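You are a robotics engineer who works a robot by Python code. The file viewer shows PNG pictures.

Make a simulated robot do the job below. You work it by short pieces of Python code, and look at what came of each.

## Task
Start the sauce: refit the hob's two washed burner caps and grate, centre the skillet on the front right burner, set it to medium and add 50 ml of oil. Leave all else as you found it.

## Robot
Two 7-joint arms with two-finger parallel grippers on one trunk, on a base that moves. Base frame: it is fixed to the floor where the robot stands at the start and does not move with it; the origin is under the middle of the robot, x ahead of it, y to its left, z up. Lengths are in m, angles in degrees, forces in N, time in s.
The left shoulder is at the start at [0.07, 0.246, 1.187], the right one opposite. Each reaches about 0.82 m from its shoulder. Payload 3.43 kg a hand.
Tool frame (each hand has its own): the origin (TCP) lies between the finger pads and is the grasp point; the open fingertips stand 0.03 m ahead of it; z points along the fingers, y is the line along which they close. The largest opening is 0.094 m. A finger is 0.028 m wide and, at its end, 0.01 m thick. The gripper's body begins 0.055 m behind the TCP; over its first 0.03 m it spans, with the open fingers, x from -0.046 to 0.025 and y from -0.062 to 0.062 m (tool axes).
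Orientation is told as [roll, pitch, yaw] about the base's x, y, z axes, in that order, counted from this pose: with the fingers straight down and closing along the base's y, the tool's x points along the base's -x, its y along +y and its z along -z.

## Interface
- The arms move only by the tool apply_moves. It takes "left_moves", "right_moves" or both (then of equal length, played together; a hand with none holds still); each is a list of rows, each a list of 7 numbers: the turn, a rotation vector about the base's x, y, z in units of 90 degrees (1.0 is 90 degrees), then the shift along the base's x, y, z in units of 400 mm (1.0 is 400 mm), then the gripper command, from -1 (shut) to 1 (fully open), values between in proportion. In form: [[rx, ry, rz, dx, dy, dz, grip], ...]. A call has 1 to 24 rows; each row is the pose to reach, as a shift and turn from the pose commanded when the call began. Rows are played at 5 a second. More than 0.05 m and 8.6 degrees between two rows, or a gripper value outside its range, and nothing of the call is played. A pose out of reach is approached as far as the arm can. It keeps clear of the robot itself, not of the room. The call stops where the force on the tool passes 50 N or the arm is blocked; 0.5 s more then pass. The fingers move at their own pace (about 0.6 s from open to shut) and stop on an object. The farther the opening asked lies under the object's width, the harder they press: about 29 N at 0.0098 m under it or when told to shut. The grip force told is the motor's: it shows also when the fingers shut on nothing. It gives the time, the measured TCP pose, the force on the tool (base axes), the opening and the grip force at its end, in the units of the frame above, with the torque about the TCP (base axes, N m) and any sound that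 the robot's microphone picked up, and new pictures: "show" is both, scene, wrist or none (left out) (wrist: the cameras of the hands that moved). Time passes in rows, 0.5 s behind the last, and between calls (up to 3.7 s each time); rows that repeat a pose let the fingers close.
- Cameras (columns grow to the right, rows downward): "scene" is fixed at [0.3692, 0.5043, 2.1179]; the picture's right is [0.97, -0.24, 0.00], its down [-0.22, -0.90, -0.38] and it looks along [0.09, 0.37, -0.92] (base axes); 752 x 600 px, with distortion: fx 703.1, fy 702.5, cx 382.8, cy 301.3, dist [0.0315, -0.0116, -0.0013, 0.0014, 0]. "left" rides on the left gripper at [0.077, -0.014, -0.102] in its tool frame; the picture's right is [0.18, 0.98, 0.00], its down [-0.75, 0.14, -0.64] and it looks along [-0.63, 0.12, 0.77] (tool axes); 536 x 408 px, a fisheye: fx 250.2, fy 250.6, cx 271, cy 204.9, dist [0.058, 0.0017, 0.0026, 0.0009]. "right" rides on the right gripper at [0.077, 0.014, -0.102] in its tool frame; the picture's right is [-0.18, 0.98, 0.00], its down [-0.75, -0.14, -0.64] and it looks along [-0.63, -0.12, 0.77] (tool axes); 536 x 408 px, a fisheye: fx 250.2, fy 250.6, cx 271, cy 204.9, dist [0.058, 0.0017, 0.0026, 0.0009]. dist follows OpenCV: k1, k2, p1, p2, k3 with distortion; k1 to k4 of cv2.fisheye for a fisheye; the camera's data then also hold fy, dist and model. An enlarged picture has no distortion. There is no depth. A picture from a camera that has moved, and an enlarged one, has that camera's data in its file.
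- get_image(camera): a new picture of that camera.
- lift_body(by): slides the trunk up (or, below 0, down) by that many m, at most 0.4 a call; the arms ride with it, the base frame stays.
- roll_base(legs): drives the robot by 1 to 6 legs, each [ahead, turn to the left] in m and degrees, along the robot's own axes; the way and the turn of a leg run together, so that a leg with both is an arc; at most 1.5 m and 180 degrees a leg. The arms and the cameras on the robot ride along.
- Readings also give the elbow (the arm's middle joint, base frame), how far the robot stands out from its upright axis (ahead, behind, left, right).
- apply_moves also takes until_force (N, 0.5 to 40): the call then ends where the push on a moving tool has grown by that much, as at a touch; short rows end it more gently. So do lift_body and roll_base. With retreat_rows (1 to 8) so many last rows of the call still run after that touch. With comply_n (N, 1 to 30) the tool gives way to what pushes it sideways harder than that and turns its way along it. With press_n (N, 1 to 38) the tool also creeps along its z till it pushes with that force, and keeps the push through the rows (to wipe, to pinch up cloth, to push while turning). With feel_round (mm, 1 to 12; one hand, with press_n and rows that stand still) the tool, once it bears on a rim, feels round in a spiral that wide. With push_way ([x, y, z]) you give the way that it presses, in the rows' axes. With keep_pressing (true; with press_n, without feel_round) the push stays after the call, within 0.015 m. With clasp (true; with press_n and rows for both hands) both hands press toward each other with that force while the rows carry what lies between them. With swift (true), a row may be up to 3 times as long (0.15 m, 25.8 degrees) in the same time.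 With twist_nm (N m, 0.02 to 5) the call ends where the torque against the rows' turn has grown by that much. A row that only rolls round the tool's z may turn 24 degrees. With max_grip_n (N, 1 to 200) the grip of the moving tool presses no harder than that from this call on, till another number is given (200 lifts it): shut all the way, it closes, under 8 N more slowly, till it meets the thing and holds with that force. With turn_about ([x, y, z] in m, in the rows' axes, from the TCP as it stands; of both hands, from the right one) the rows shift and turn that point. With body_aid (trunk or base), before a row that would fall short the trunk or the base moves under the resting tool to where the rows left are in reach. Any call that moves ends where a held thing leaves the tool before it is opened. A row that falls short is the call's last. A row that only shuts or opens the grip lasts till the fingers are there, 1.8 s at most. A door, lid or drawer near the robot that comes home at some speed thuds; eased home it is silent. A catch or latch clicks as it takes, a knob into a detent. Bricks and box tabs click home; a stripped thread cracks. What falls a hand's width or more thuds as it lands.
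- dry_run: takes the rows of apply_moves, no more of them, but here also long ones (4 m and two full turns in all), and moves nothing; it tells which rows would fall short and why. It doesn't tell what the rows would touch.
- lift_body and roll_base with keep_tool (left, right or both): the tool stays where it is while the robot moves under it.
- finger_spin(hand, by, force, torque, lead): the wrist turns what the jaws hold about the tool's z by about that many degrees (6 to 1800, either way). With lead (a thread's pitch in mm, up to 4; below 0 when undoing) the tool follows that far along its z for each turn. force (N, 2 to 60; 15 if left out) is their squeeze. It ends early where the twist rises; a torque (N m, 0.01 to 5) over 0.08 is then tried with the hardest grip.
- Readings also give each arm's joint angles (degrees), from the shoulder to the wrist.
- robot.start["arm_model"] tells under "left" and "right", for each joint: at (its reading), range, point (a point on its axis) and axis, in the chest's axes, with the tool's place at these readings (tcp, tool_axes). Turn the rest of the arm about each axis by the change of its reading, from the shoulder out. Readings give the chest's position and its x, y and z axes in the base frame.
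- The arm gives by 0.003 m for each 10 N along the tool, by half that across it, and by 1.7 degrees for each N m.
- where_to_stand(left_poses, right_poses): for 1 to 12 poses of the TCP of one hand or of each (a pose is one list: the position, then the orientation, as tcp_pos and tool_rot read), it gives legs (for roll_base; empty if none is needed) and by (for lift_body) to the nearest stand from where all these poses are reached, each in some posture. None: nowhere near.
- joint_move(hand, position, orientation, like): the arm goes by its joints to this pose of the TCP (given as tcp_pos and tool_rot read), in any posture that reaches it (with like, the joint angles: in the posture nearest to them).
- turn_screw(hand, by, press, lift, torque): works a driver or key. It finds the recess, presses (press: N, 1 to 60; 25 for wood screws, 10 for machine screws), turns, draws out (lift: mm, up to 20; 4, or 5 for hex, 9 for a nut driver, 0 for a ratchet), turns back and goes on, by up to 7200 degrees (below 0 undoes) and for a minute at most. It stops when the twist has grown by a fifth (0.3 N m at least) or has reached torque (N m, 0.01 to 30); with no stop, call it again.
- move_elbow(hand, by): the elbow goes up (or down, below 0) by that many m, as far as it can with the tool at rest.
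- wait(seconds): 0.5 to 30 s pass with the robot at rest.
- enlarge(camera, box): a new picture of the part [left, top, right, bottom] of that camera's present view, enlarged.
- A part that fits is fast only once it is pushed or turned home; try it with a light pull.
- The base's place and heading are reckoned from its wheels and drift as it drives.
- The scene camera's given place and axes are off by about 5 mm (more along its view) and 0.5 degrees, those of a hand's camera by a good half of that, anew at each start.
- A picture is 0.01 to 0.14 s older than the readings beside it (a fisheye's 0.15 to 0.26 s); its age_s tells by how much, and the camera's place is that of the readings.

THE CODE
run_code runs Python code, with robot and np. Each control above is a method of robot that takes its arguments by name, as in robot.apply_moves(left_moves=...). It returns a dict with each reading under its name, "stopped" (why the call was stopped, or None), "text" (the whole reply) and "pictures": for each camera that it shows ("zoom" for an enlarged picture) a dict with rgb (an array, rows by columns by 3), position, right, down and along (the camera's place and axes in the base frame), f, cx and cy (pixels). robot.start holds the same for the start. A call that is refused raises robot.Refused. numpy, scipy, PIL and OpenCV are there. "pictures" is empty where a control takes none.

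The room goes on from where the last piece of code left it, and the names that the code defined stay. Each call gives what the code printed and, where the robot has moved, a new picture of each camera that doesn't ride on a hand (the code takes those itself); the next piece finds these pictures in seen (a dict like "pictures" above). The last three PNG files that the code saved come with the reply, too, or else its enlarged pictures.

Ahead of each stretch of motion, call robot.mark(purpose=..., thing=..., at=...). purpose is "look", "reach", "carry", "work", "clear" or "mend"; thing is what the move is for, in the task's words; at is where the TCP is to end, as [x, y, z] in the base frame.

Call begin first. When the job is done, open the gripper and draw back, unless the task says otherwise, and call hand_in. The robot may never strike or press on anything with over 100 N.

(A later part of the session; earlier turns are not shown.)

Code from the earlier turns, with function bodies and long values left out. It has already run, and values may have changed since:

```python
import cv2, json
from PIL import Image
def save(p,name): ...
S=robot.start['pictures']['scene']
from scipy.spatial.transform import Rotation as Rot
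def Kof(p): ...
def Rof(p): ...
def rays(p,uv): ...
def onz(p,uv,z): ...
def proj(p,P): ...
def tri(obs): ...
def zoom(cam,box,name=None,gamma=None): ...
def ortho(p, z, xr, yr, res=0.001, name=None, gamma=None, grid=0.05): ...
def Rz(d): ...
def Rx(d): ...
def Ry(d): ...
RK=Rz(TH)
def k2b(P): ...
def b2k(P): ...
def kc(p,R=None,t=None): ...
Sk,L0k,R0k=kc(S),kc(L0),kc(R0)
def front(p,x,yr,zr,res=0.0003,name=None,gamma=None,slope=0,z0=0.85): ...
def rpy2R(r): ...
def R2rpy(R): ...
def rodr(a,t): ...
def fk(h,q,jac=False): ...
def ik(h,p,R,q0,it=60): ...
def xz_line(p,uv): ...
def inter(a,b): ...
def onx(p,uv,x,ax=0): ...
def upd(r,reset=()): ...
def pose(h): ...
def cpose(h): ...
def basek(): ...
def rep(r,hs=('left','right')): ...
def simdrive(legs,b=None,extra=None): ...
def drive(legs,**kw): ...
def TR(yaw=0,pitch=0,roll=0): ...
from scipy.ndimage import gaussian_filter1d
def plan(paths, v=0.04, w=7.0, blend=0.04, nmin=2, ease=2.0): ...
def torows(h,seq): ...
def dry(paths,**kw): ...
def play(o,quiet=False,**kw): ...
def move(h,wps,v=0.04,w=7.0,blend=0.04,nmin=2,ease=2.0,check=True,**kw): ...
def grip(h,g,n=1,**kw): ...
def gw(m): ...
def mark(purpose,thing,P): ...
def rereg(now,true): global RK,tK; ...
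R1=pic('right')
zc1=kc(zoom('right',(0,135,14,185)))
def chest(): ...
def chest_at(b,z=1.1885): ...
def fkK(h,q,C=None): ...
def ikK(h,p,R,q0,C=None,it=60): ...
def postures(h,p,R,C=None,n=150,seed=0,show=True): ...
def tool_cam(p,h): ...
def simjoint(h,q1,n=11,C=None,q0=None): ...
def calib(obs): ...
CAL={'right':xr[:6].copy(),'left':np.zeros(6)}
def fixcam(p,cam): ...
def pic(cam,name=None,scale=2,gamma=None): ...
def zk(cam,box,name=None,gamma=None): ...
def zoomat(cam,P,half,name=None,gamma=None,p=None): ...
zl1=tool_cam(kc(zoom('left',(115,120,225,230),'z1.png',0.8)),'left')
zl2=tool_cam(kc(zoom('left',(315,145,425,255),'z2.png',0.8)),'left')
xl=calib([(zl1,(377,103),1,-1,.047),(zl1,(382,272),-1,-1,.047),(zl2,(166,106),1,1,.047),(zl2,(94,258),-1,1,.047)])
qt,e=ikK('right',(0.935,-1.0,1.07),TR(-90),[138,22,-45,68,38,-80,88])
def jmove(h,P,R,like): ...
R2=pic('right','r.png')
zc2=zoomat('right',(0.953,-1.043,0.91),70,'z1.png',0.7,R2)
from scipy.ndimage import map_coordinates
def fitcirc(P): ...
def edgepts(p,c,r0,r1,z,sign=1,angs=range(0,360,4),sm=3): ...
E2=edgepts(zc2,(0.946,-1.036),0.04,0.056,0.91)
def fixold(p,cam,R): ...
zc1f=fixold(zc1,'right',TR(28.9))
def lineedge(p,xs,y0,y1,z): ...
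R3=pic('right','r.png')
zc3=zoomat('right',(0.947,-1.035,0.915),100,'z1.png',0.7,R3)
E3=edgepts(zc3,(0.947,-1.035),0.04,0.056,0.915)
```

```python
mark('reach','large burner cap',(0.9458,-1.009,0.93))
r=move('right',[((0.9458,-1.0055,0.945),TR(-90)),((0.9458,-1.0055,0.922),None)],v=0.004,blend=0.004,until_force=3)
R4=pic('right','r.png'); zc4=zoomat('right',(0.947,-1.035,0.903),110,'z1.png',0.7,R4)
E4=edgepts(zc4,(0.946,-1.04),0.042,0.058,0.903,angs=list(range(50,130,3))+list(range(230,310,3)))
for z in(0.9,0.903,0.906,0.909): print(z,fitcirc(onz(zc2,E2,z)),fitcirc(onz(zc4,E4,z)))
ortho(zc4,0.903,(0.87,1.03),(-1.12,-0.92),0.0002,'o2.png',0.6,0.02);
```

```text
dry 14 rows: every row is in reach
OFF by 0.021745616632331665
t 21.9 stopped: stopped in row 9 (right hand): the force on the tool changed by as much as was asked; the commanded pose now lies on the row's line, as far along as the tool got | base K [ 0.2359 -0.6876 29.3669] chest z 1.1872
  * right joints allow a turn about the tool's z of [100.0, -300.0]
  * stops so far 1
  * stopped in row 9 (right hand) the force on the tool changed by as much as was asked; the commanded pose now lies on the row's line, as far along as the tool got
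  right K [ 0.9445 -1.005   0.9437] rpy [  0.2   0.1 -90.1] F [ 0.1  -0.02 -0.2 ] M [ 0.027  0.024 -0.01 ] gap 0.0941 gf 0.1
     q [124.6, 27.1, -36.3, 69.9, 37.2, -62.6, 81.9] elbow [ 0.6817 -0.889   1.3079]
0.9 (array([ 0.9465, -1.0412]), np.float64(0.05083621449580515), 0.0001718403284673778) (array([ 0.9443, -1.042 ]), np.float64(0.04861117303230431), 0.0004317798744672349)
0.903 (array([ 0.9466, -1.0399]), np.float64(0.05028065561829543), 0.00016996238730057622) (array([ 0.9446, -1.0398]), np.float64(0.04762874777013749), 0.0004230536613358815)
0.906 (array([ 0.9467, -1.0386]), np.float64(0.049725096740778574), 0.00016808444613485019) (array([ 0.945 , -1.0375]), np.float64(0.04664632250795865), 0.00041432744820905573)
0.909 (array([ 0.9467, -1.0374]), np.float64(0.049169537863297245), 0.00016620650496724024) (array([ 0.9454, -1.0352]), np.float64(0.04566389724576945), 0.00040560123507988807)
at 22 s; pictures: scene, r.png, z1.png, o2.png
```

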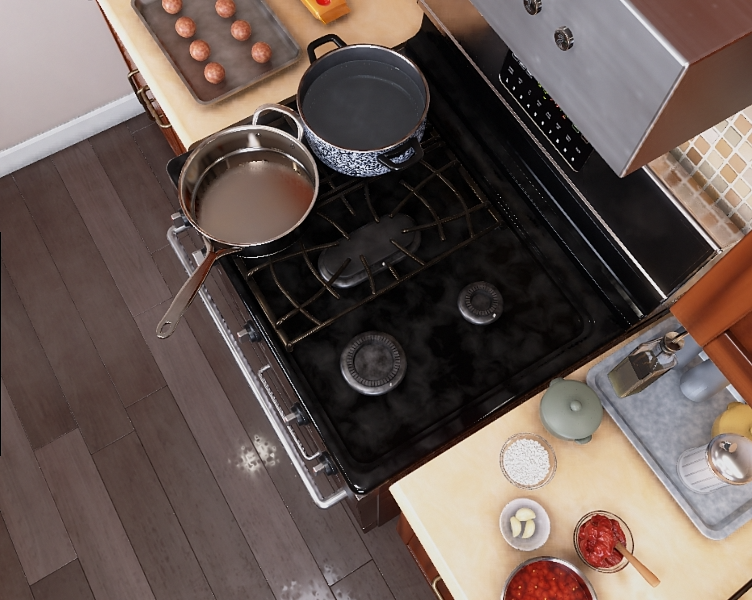

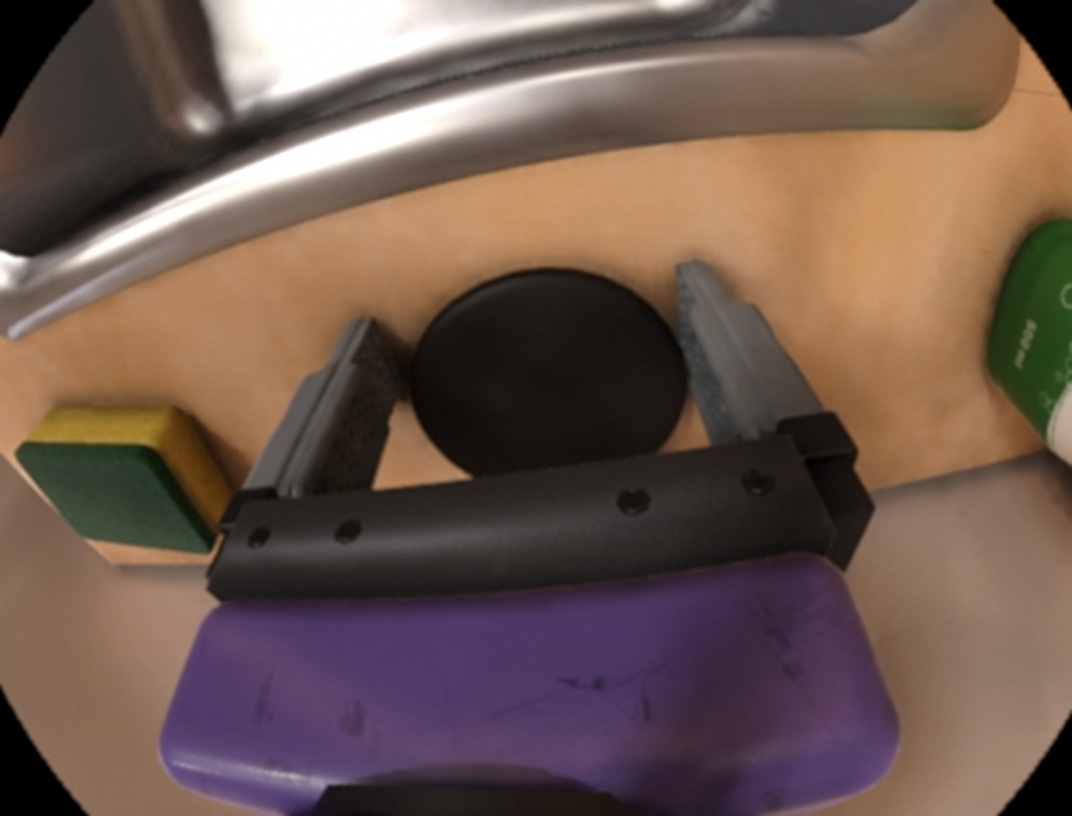

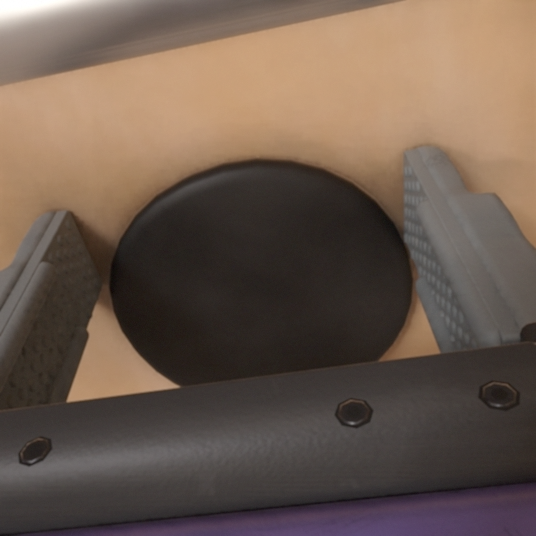

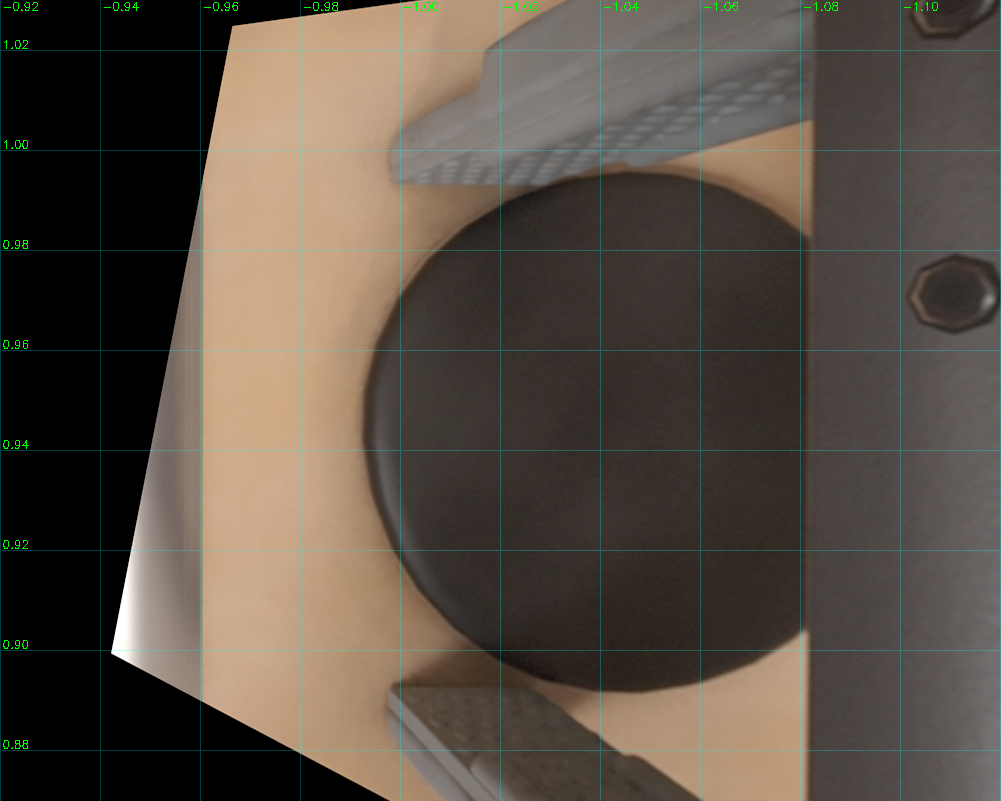

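```python
g=robot.get_image(camera='right'); print({k:v for k,v in g.items() if k!='pictures'})
R4=pic('right'); print(R4['position'],R4['age_s'],pose('right')[0]); zc4=zoomat('right',(0.947,-1.03,0.915),90,'z1.png',0.6,R4)
E4=edgepts(zc4,(0.946,-1.034),0.042,0.053,0.917,angs=list(range(-30,215,3)))
for z in(0.912,0.915,0.918,0.921): print(z,fitcirc(onz(zc2,E2,z)),fitcirc(onz(zc4,E4,z)))
ortho(zc4,0.9137,(0.87,1.03),(-1.12,-0.92),0.0002,'o2.png',0.6,0.02);
zoomat('right',(0.905,-1.012,0.915),35,'z2.png',0.45,R4);
for z in (0.906,0.909,0.912,0.915):
    print(z,'sink',lineedge(R2,[0.8,1.05],-0.948,-0.98,z),lineedge(R4,[0.8,1.05],-0.948,-0.98,z),'wall',lineedge(R2,[1.07],-1.115,-1.14,z),lineedge(zc2,[0.9,0.98],-1.10,-1.14,z),lineedge(R4,[0.7,1.1],-1.11,-1.14,z))
```

```text
{'stopped': None, 'text': 'taken', 'taken': ''}
[ 0.9625 -0.9298  1.0484] 0.232 [ 0.9445 -1.005   0.9437]
0.912 (array([ 0.9468, -1.0361]), np.float64(0.0486139789858047), 0.00016432856379895028) (array([ 0.9451, -1.0379]), np.float64(0.049194748853499976), 0.0002468048357298844)
0.915 (array([ 0.9469, -1.0348]), np.float64(0.04805842010828206), 0.00016245062263293975) (array([ 0.9454, -1.0356]), np.float64(0.048113088785147744), 0.00024137826193477985)
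0.918 (array([ 0.947 , -1.0335]), np.float64(0.04750286123078438), 0.00016057268146452142) (array([ 0.9458, -1.0332]), np.float64(0.04703142871675422), 0.00023595168810652822)
0.921 (array([ 0.9471, -1.0322]), np.float64(0.046947302353293606), 0.0001586947402976019) (array([ 0.9462, -1.0308]), np.float64(0.04594976864841314), 0.00023052511431725584)
0.906 sink [-0.9552 -0.9559] [-0.9578 -0.9588] wall [-1.134] [-1.1271 -1.1273] [-1.1109 -1.132 ]
0.909 sink [-0.9551 -0.9556] [-0.9575 -0.958 ] wall [-1.12] [-1.1249 -1.1251] [-1.1252 -1.1275]
0.912 sink [-0.9551 -0.9552] [-0.957  -0.9575] wall [-1.1312] [-1.1225 -1.1229] [-1.1218 -1.1236]
0.915 sink [-0.9548 -0.9549] [-0.9565 -0.9568] wall [-1.1161] [-1.1203 -1.1207] [-1.1168 -1.1192]
at 22 s; pictures: z1.png, o2.png, z2.png
```

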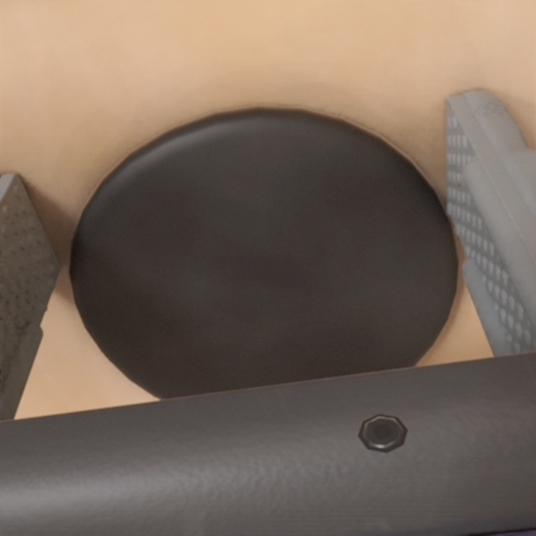

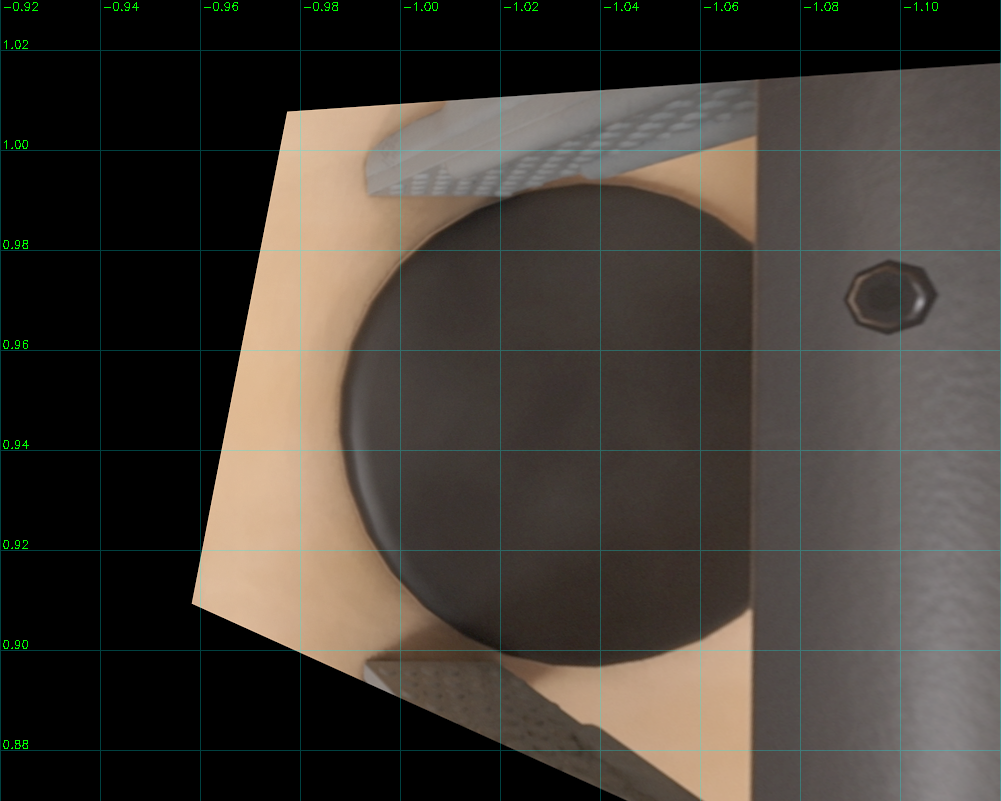

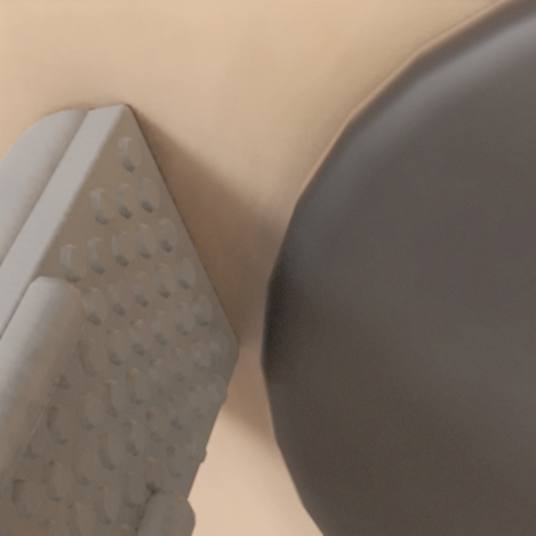

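```python
mark('reach','large burner cap',(0.946,-1.024,0.9445))
r=move('right',[((0.946,-1.009,0.9447),TR(-90)),((0.946,-1.024,0.9445),None)],v=0.005,blend=0.003,nmin=5)
r=grip('right',-1,1)
```

```text
dry 6 rows: every row is in reach
t 23.3 stopped: None | base K [ 0.2359 -0.6876 29.3669] chest z 1.1872
  * right joints allow a turn about the tool's z of [100.0, -300.0]
  * stops so far 1
  right K [ 0.9463 -1.0228  0.9445] rpy [  0.1   0.  -89.7] F [-0.36  0.61  0.  ] M [-0.007 -0.029  0.05 ] gap 0.0941 gf 0.1
     q [124.3, 29.5, -36.8, 67.6, 37.0, -63.9, 80.6] elbow [ 0.6831 -0.9058  1.3048]
t 24.2 stopped: None | base K [ 0.2359 -0.6876 29.3669] chest z 1.1872
  * left_mean force [-0.2, -0.21, 0.17]
  * right_mean force [0.52, 0.82, 1.2]
  * right joints allow a turn about the tool's z of [100.0, -300.0]
  * stops so far 1
  right K [ 0.9454 -1.0244  0.9458] rpy [ -0.4  -0.2 -89.7] F [1.25 1.23 1.1 ] M [0.016 0.141 0.   ] gap 0.0918 gf 23.5
     q [124.1, 29.5, -36.9, 67.2, 36.9, -64.6, 81.2] elbow [ 0.6842 -0.9016  1.304 ]
at 24 s; pictures: scene
```

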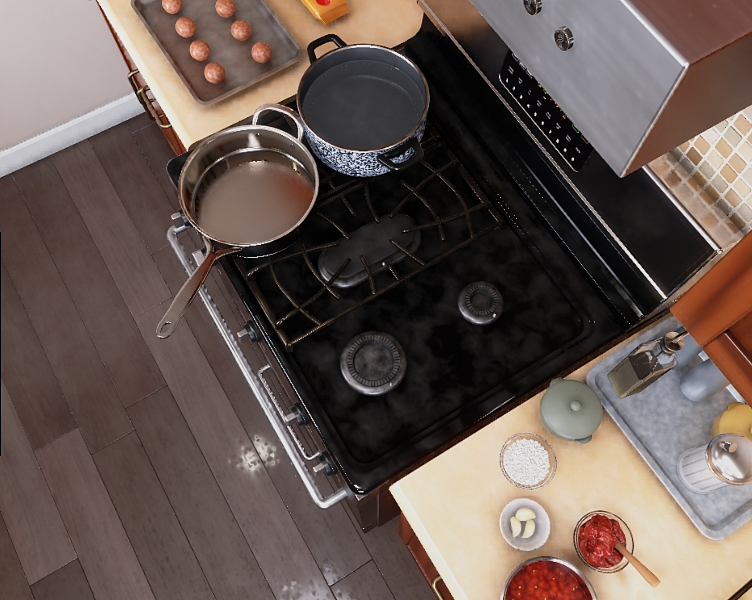

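```python
R5=pic('right'); zc5=zoomat('right',(0.947,-1.04,0.915),100,'z1.png',0.6,R5)
ortho(zc5,0.916,(0.87,1.03),(-1.12,-0.92),0.0002,'o2.png',0.6,0.02);
```

```text
at 24 s; pictures: z1.png, o2.png
```

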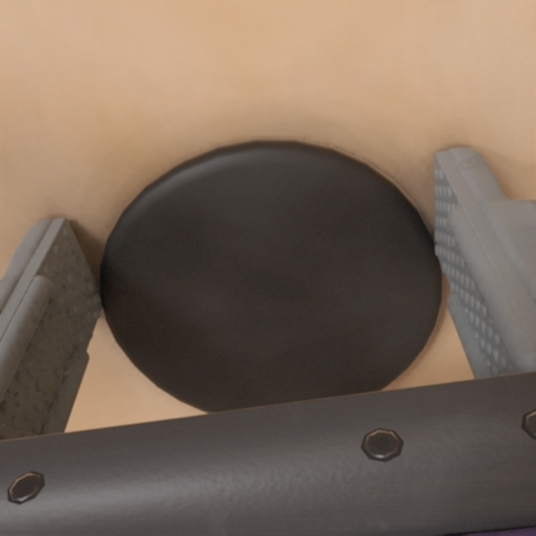

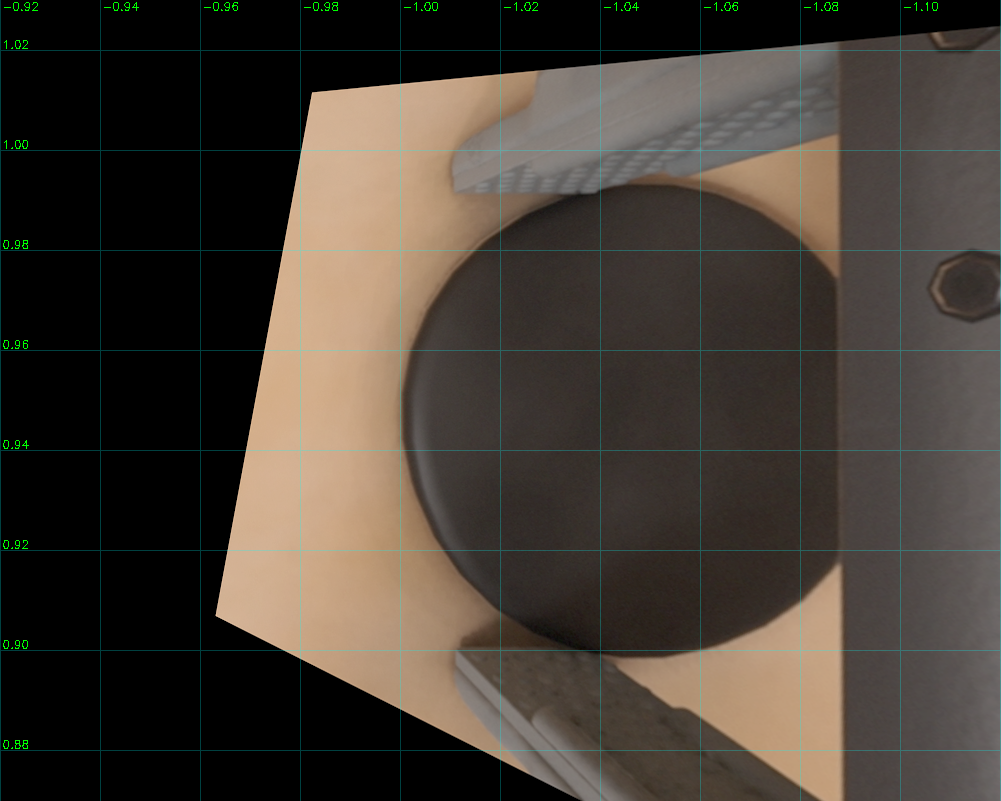

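```python
mark('carry','large burner cap',(0.69,0.69,0.97))
r=move('right',[((0.945,-1.02,0.972),TR(-90))],v=0.008)
R6=pic('right'); zc6=zk('right',(167,72,367,272),'z1.png',0.6)
T5=np.asarray(R5['rgb']);T6=np.asarray(R6['rgb'])
Image.fromarray(cv2.resize(np.vstack([T5[110:260,160:380],T6[110:260,160:380]]),None,fx=3,fy=3,interpolation=cv2.INTER_CUBIC)).save('c.png')
```

```text
dry 6 rows: every row is in reach
t 25.3 stopped: stopped in row 4 (right hand): the held thing left the tool; the commanded pose is now the measured one | base K [ 0.2358 -0.6877 29.3669] chest z 1.1872
  * right joints allow a turn about the tool's z of [100.0, -300.0]
  * stops so far 1
  * stopped in row 4 (right hand) the held thing left the tool; the commanded pose is now the measured one
  right K [ 0.9469 -1.0219  0.9639] rpy [  0.1  -0.2 -89.7] F [-0.17 -0.27  0.5 ] M [-0.022 -0.046  0.   ] gap 0.0 gf 8.4
     q [126.8, 28.2, -38.0, 68.6, 36.7, -65.6, 81.9] elbow [ 0.6768 -0.9013  1.3174]
at 25 s; pictures: scene, z1.png, c.png
```

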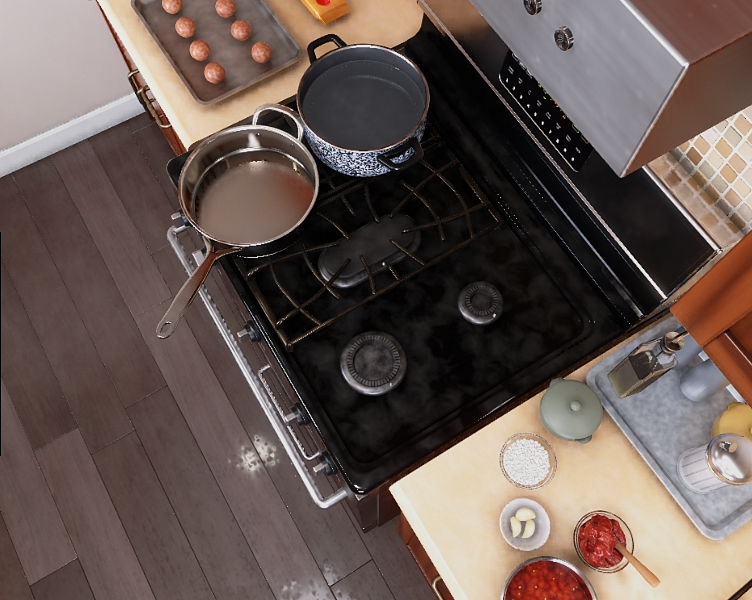

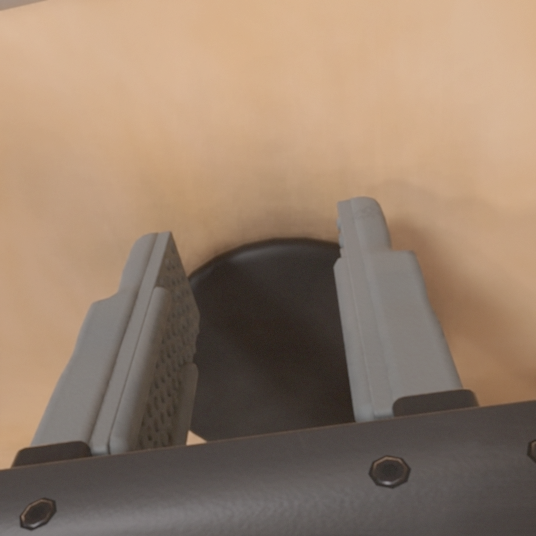

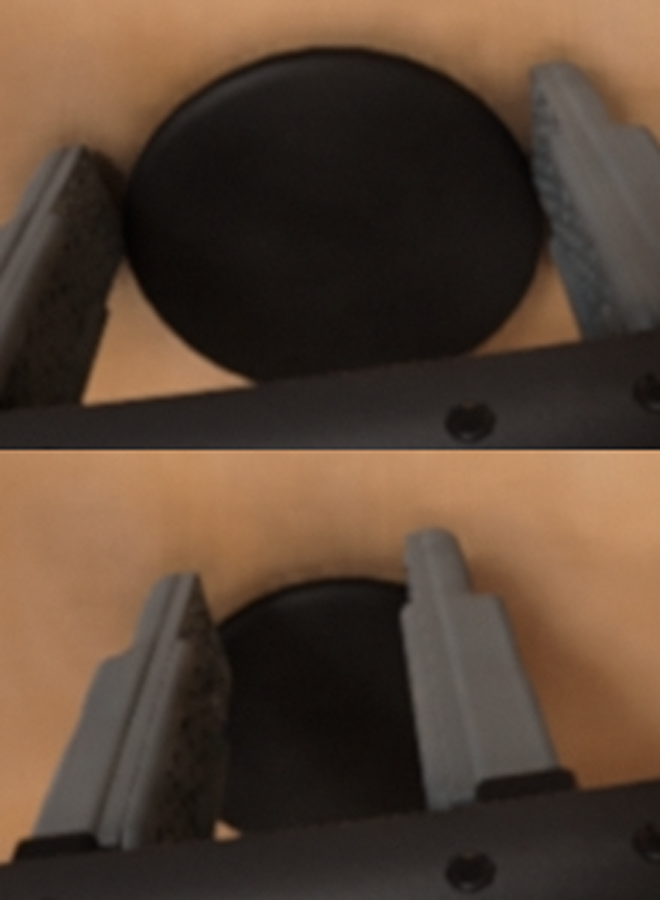

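```python
R6=pic('right','r.png'); zc6=zoomat('right',(0.947,-1.07,0.915),90,None,0.6,R6)
ortho(zc6,0.916,(0.85,1.05),(-1.16,-0.96),0.0002,'o2.png',0.6,0.02);
L6=pic('left'); print(proj(L6,pose('right')[0]+[0,0,0.1]))
Rt=tool_cam(R6,'right')
print('purple ends on x=0.03 plane',onx(Rt,np.array([(215,605),(160,750),(200,800),(825,555),(898,750),(850,800),(325,790),(590,795)])/2,0.03))
print('screws on x=.025',onx(Rt,np.array([(259,535),(347,531),(633,501),(758,482)])/2,0.025))
Image.fromarray(cv2.resize(np.asarray(S['rgb'])[540:600,300:400],None,fx=8,fy=8,interpolation=cv2.INTER_CUBIC)).save('c.png')
for z in (1.255,1.28,1.31,1.34): print(z,onz(S,[(331,566),(357,560),(326,583),(366,575),(315,598),(385,598)],z)-[0.3413,0.4779,1.1989])
```

```text
[-138.5712  143.0656]
purple ends on x=0.03 plane [[ 0.03   -0.0363 -0.0772]
 [ 0.03   -0.0366 -0.0974]
 [ 0.03   -0.0281 -0.1017]
 [ 0.03    0.0391 -0.0776]
 [ 0.03    0.0392 -0.0986]
 [ 0.03    0.0338 -0.1016]
 [ 0.03   -0.0127 -0.0982]
 [ 0.03    0.0125 -0.0977]]
screws on x=.025 [[ 0.025  -0.0389 -0.0613]
 [ 0.025  -0.0218 -0.0617]
 [ 0.025   0.0198 -0.062 ]
 [ 0.025   0.0367 -0.0621]]
1.255 [[-0.0234  0.0673  0.0561]
 [ 0.007   0.0665  0.0561]
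 [-0.0327  0.051   0.0561]
 [ 0.0134  0.0485  0.0561]
 [-0.0479  0.0387  0.0561]
 [ 0.0287  0.02    0.0561]]
1.28 [[-0.0219  0.0661  0.0811]
 [ 0.0076  0.0653  0.0811]
 [-0.0309  0.0503  0.0811]
 [ 0.0138  0.0478  0.0811]
 [-0.0457  0.0383  0.0811]
 [ 0.0287  0.0202  0.0811]]
1.31 [[-0.0201  0.0647  0.1111]
 [ 0.0083  0.0639  0.1111]
 [-0.0288  0.0494  0.1111]
 [ 0.0143  0.0471  0.1111]
 [-0.0431  0.0379  0.1111]
 [ 0.0287  0.0205  0.1111]]
1.34 [[-0.0183  0.0632  0.1411]
 [ 0.009   0.0625  0.1411]
 [-0.0267  0.0486  0.1411]
 [ 0.0148  0.0463  0.1411]
 [-0.0405  0.0375  0.1411]
 [ 0.0286  0.0207  0.1411]]
at 25 s; pictures: r.png, o2.png, c.png
```

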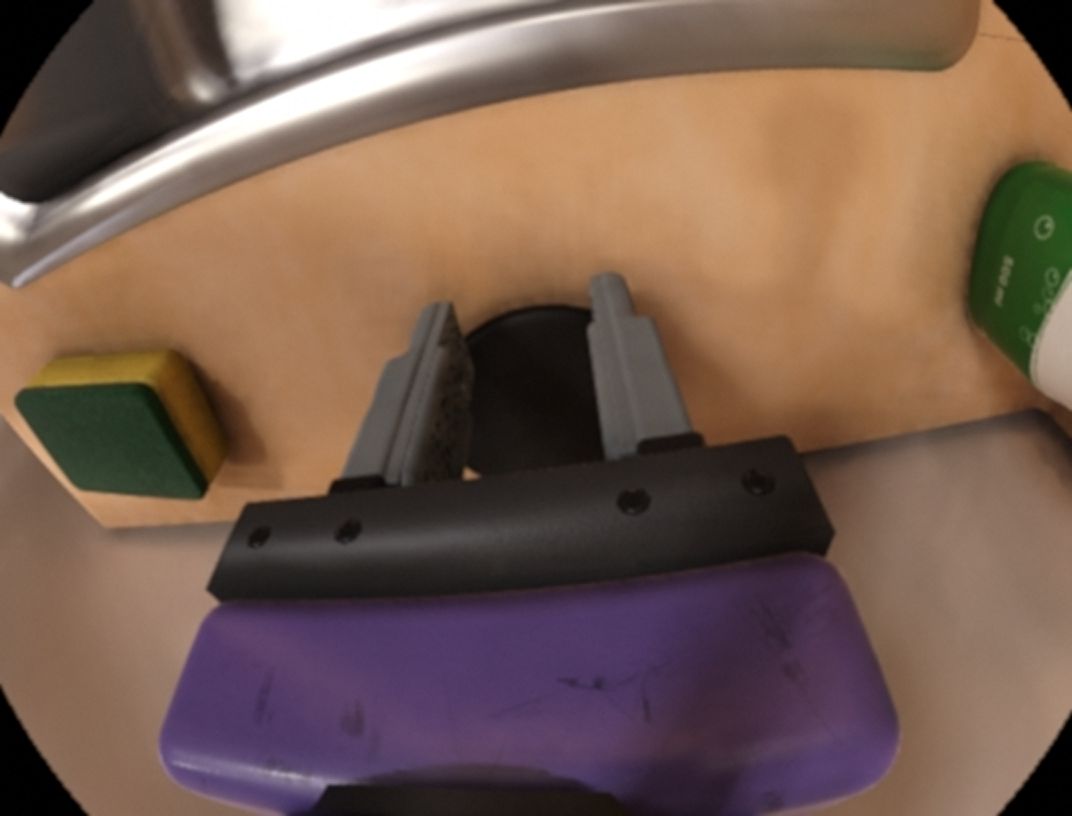

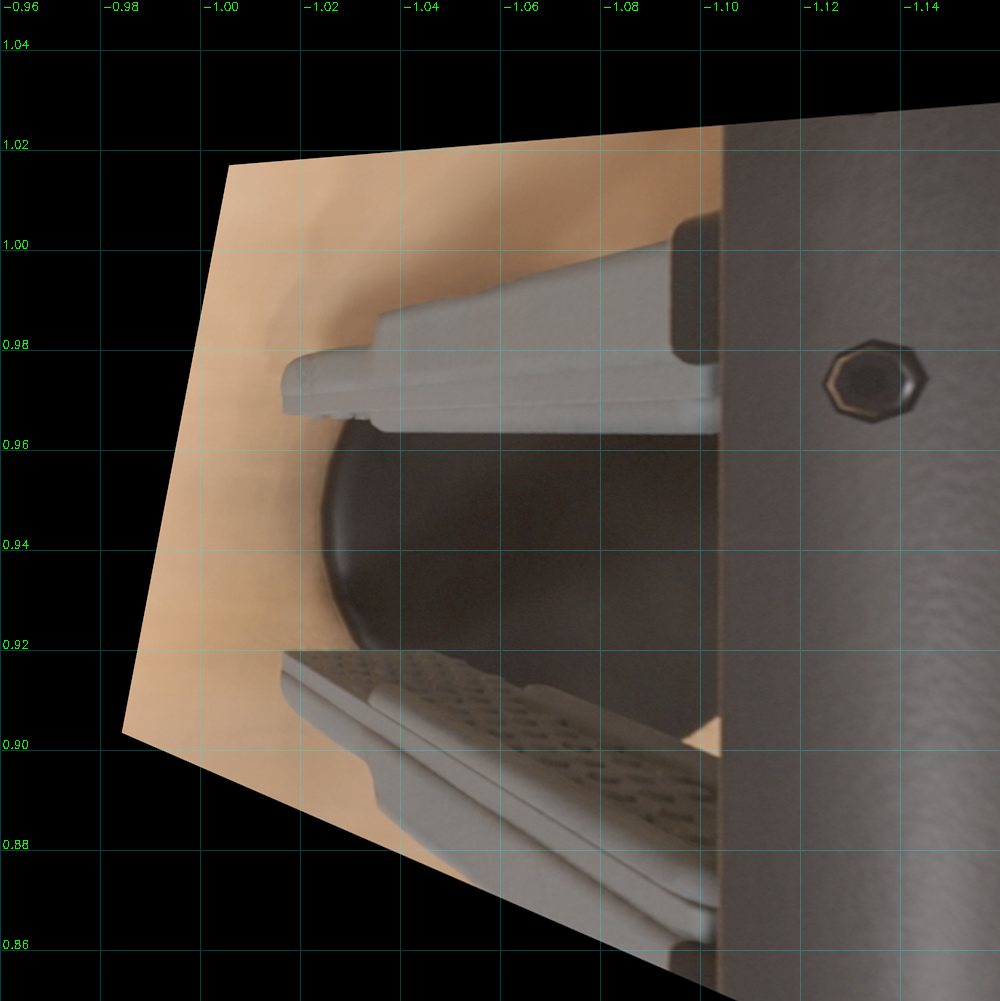

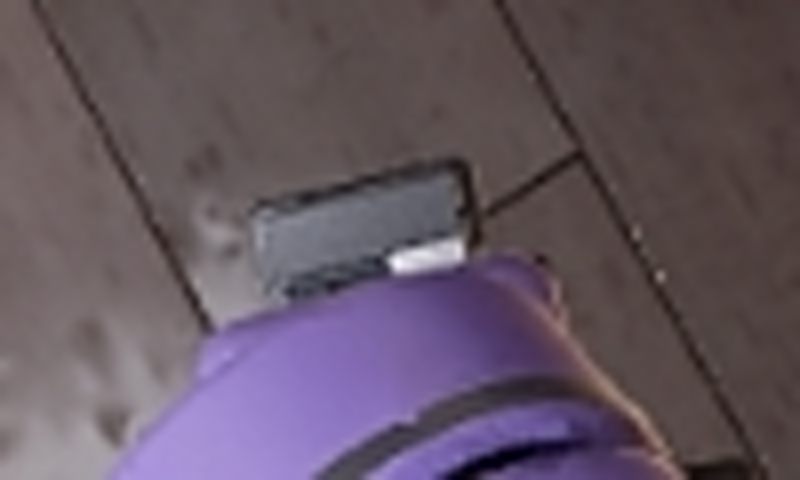

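```python
mark('mend','large burner cap',(0.945,-1.05,0.943))
RG=TR(-90,1.5); print(RG[:,2],RG[:,0])
o=plan({'right':[((0.9455,-1.036,0.956),RG,1.0),((0.9455,-1.041,0.947),RG,1.0)]},v=0.006,blend=0.006)
o['right']=[(p,R,1.0) for p,R,g in o['right']]
r=play(o)
r=move('right',[((0.9455,-1.042,0.939),RG)],v=0.0015,ease=0.5,until_force=3)
R7=pic('right','r.png'); zc7=zoomat('right',(0.947,-1.065,0.915),100,'z1.png',0.6,R7)
ortho(zc7,0.9137,(0.86,1.03),(-1.16,-0.96),0.0002,'o2.png',0.6,0.02);
```

```text
[-0.      0.0262 -0.9997] [-0.      0.9997  0.0262]
t 27.0 stopped: None | base K [ 0.2359 -0.6876 29.3669] chest z 1.1872
  * right joints allow a turn about the tool's z of [100.0, -290.0]
  * stops so far 1
  right K [ 0.9459 -1.0402  0.9459] rpy [  0.1   1.4 -89.8] F [ 0.37  0.63 -0.4 ] M [-0.019  0.005  0.02 ] gap 0.0939 gf 0.0
     q [125.1, 32.3, -37.1, 66.1, 37.0, -65.4, 79.5] elbow [ 0.6797 -0.9184  1.3045]
dry 8 rows: every row is in reach
t 28.4 stopped: stopped in row 4 (right hand): the force on the tool changed by as much as was asked; the commanded pose now lies on the row's line, as far along as the tool got | base K [ 0.2359 -0.6876 29.3669] chest z 1.1872
  * right joints allow a turn about the tool's z of [100.0, -290.0]
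  * stops so far 1
  * stopped in row 4 (right hand) the force on the tool changed by as much as was asked; the commanded pose now lies on the row's line, as far along as the tool got
  right K [ 0.9448 -1.0413  0.9447] rpy [  0.    1.3 -89.8] F [0.01 0.82 0.8 ] M [-0.007  0.012  0.02 ] gap 0.0939 gf 0.1
     q [124.5, 32.6, -36.8, 65.5, 37.0, -65.5, 79.6] elbow [ 0.6848 -0.919   1.3008]
at 28 s; pictures: scene, r.png, z1.png, o2.png
```

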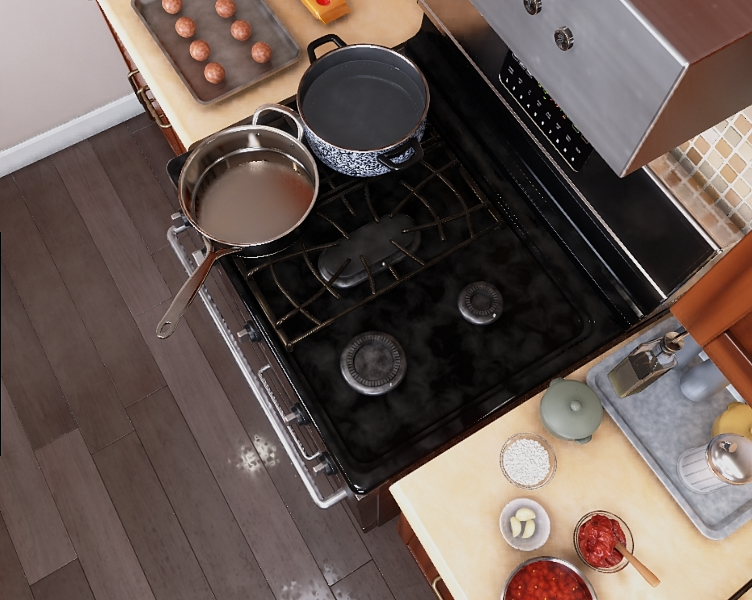

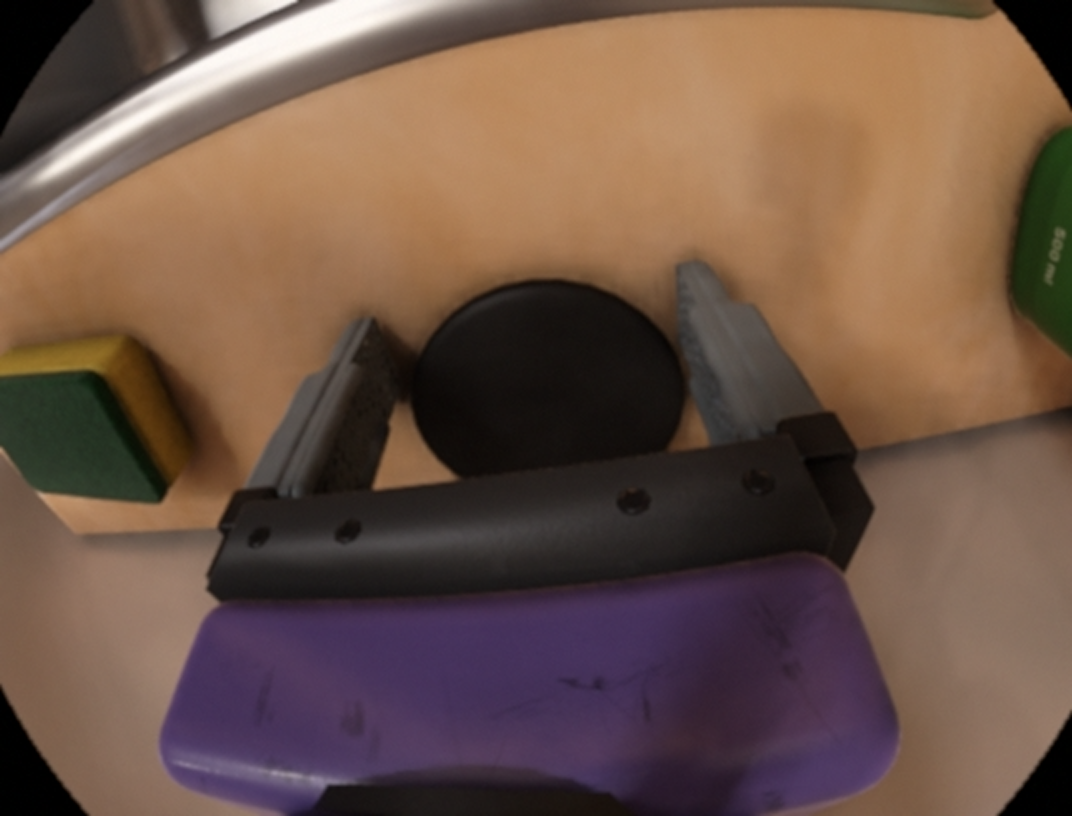

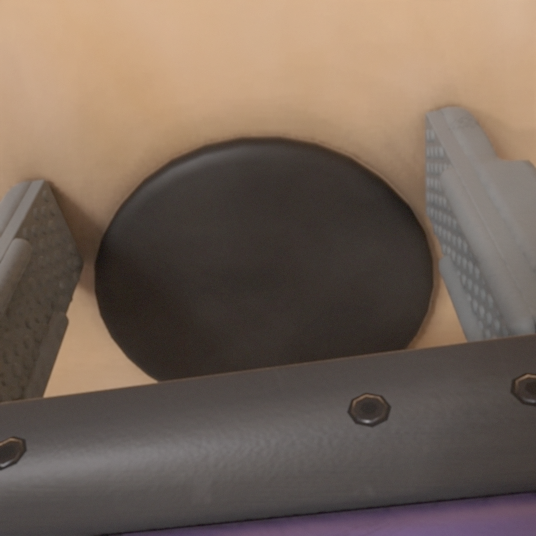

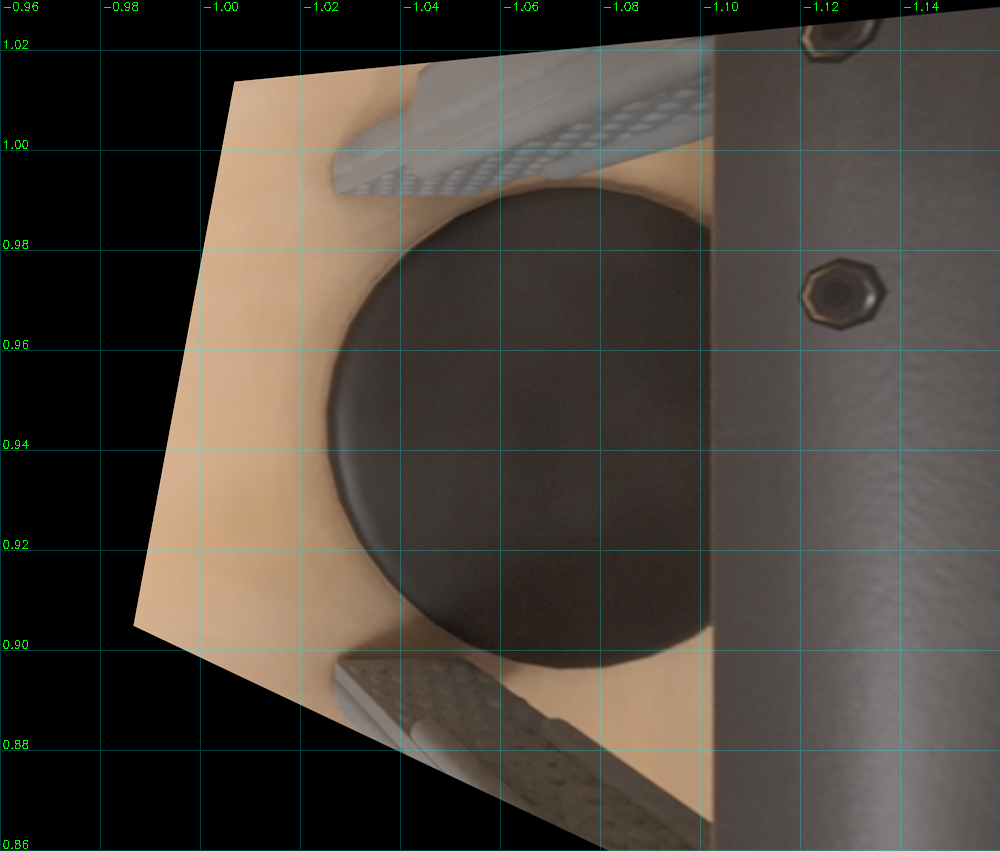

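```python
mark('mend','large burner cap',(0.945,-1.062,0.944))
r=move('right',[((0.945,-1.047,0.9442),TR(-90,0.3)),((0.945,-1.063,0.9440),TR(-90,0))],v=0.003,blend=0.002,ease=1,until_force=14)
R8=pic('right','r.png'); zc8=zoomat('right',(0.947,-1.065,0.915),100,'z1.png',0.6,R8)
ortho(zc8,0.916,(0.86,1.03),(-1.16,-0.96),0.0002,'o2.png',0.6,0.02);
```

```text
dry 10 rows: every row is in reach
t 30.6 stopped: None | base K [ 0.2358 -0.6876 29.3669] chest z 1.1879
  * right joints allow a turn about the tool's z of [100.0, -290.0]
  * stops so far 1
  right K [ 0.9447 -1.0624  0.9444] rpy [  0.    0.3 -90.2] F [0.42 0.41 1.7 ] M [0.    0.041 0.   ] gap 0.094 gf 0.2
     q [123.8, 34.6, -37.8, 63.2, 36.6, -66.4, 79.1] elbow [ 0.6842 -0.9286  1.2977]
at 31 s; pictures: scene, r.png, z1.png, o2.png
```

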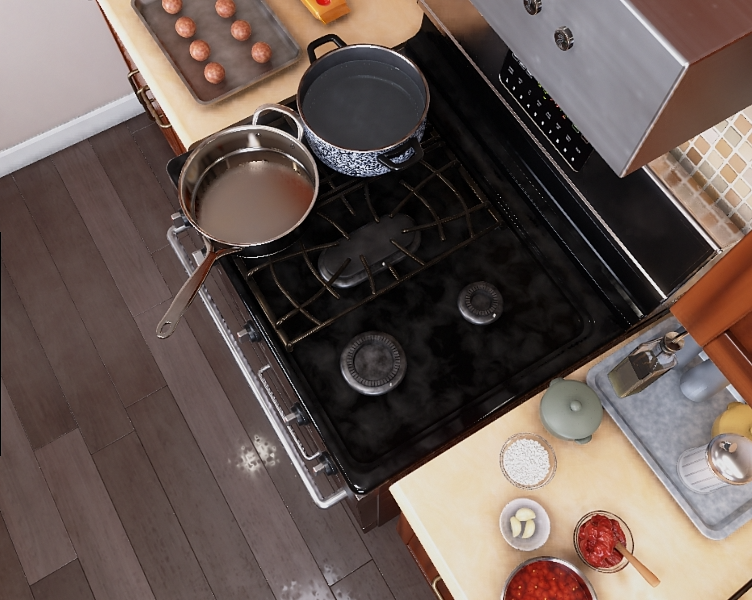

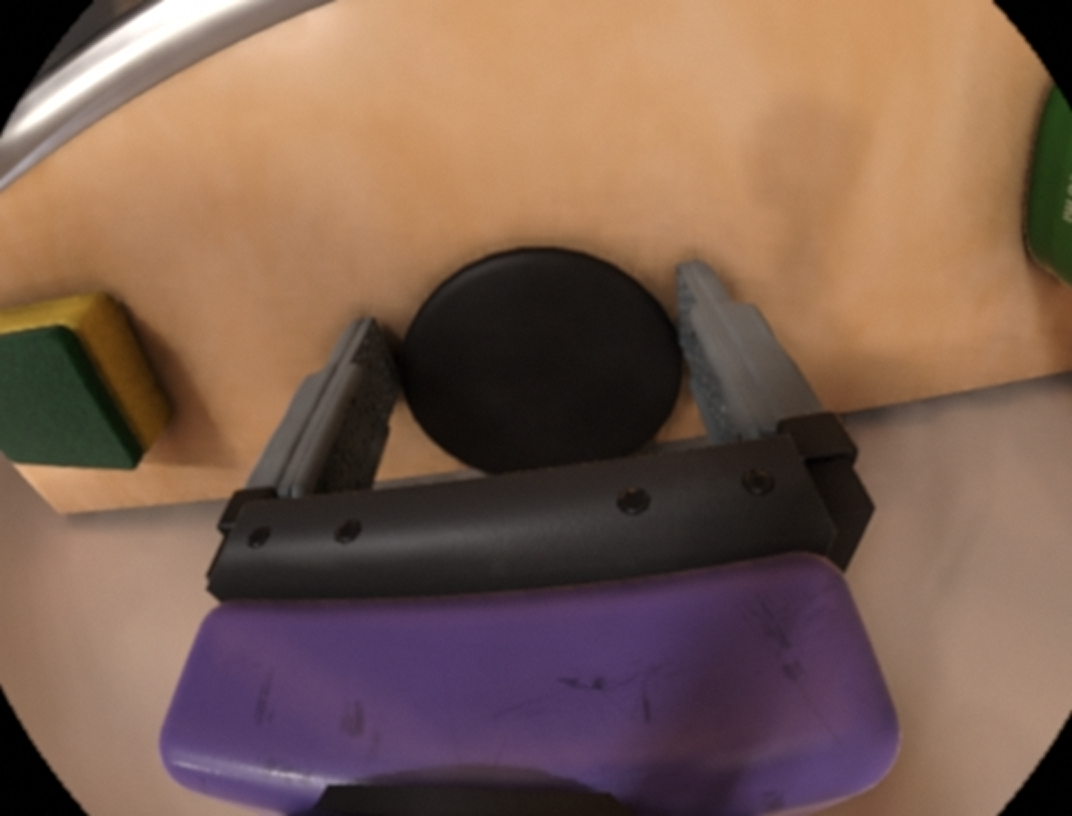

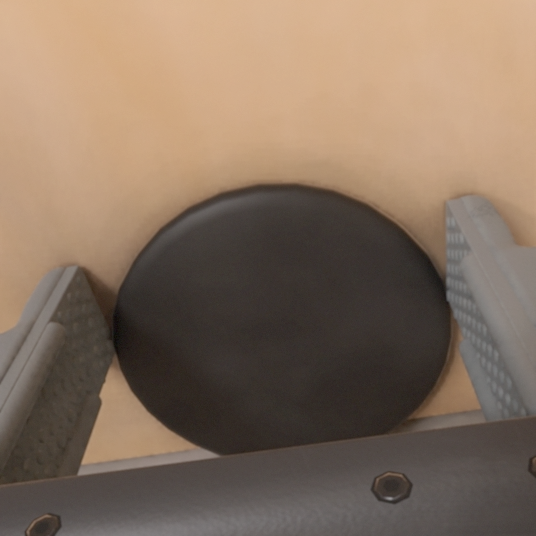

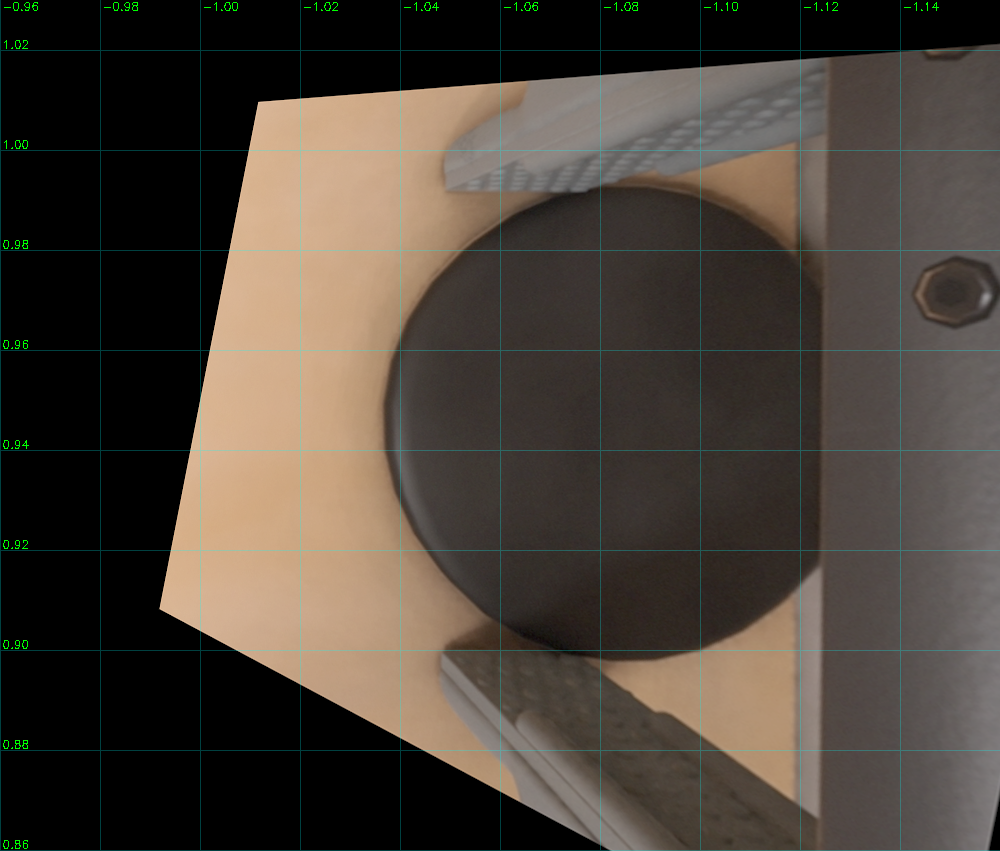

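```python
def side(p,y,xr,zr,res=0.001):
    zs=np.arange(zr[1],zr[0],-res); xs=np.arange(xr[0],xr[1],res)
    X,Z=np.meshgrid(xs,zs); P=np.c_[X.ravel(),np.full(X.size,y),Z.ravel()]
    uv=proj(p,P).reshape(X.shape+(2,)).astype(np.float32)
    return cv2.remap(np.asarray(p['rgb']).astype(np.uint8),uv[...,0],uv[...,1],cv2.INTER_CUBIC)
for nm,p,xs in (('R0',R0k,np.linspace(0.1,0.55,40)),('L0',L0k,np.linspace(0.2,0.55,40)),('R1',R1,np.linspace(0.57,0.62,10))):
    ys=np.arange(-1.07,-1.30,-0.01); g=np.asarray(p['rgb']).astype(float).mean(2); v=0
    for x in xs:
        uv=proj(p,np.c_[np.full(len(ys),x),ys,0*ys]); v=v+map_coordinates(g,[uv[:,1],uv[:,0]],order=1)/len(xs)
    print(nm,p['position'],dict(zip(ys.round(2).tolist(),v.round().tolist())))
z=zoomat('right',(0.985,-1.121,0.915),22,None,None,R8); im=np.asarray(z['rgb']).astype(float); Image.fromarray(np.clip((im-20)*1.8,0,255).astype(np.uint8)).save('z1.png')
zk('right',(0,200,80,300),'z2.png',0.8); zk('right',(440,140,536,260),'z3.png',0.8);
```

```text
R0 [ 0.4148 -0.0304  1.3266] {-1.07: 35.0, -1.08: 35.0, -1.09: 34.0, -1.1: 33.0, -1.11: 33.0, -1.12: 48.0, -1.13: 78.0, -1.14: 95.0, -1.15: 99.0, -1.16: 104.0, -1.17: 108.0, -1.18: 111.0, -1.19: 114.0, -1.2: 124.0, -1.21: 137.0, -1.22: 138.0, -1.23: 117.0, -1.24: 95.0, -1.25: 91.0, -1.26: 93.0, -1.27: 95.0, -1.28: 96.0, -1.29: 97.0}
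L0 [0.3932 0.3601 1.3005] {-1.07: 37.0, -1.08: 36.0, -1.09: 38.0, -1.1: 55.0, -1.11: 79.0, -1.12: 93.0, -1.13: 99.0, -1.14: 105.0, -1.15: 109.0, -1.16: 113.0, -1.17: 116.0, -1.18: 117.0, -1.19: 118.0, -1.2: 123.0, -1.21: 134.0, -1.22: 144.0, -1.23: 145.0, -1.24: 130.0, -1.25: 109.0, -1.26: 98.0, -1.27: 97.0, -1.28: 98.0, -1.29: 100.0}
R1 [ 0.5436 -0.4062  1.3284] {-1.07: 27.0, -1.08: 28.0, -1.09: 28.0, -1.1: 28.0, -1.11: 27.0, -1.12: 30.0, -1.13: 58.0, -1.14: 70.0, -1.15: 77.0, -1.16: 84.0, -1.17: 79.0, -1.18: 91.0, -1.19: 89.0, -1.2: 68.0, -1.21: 59.0, -1.22: 61.0, -1.23: 54.0, -1.24: 54.0, -1.25: 54.0, -1.26: 55.0, -1.27: 56.0, -1.28: 55.0, -1.29: 56.0}
at 31 s; pictures: z1.png, z2.png, z3.png
```

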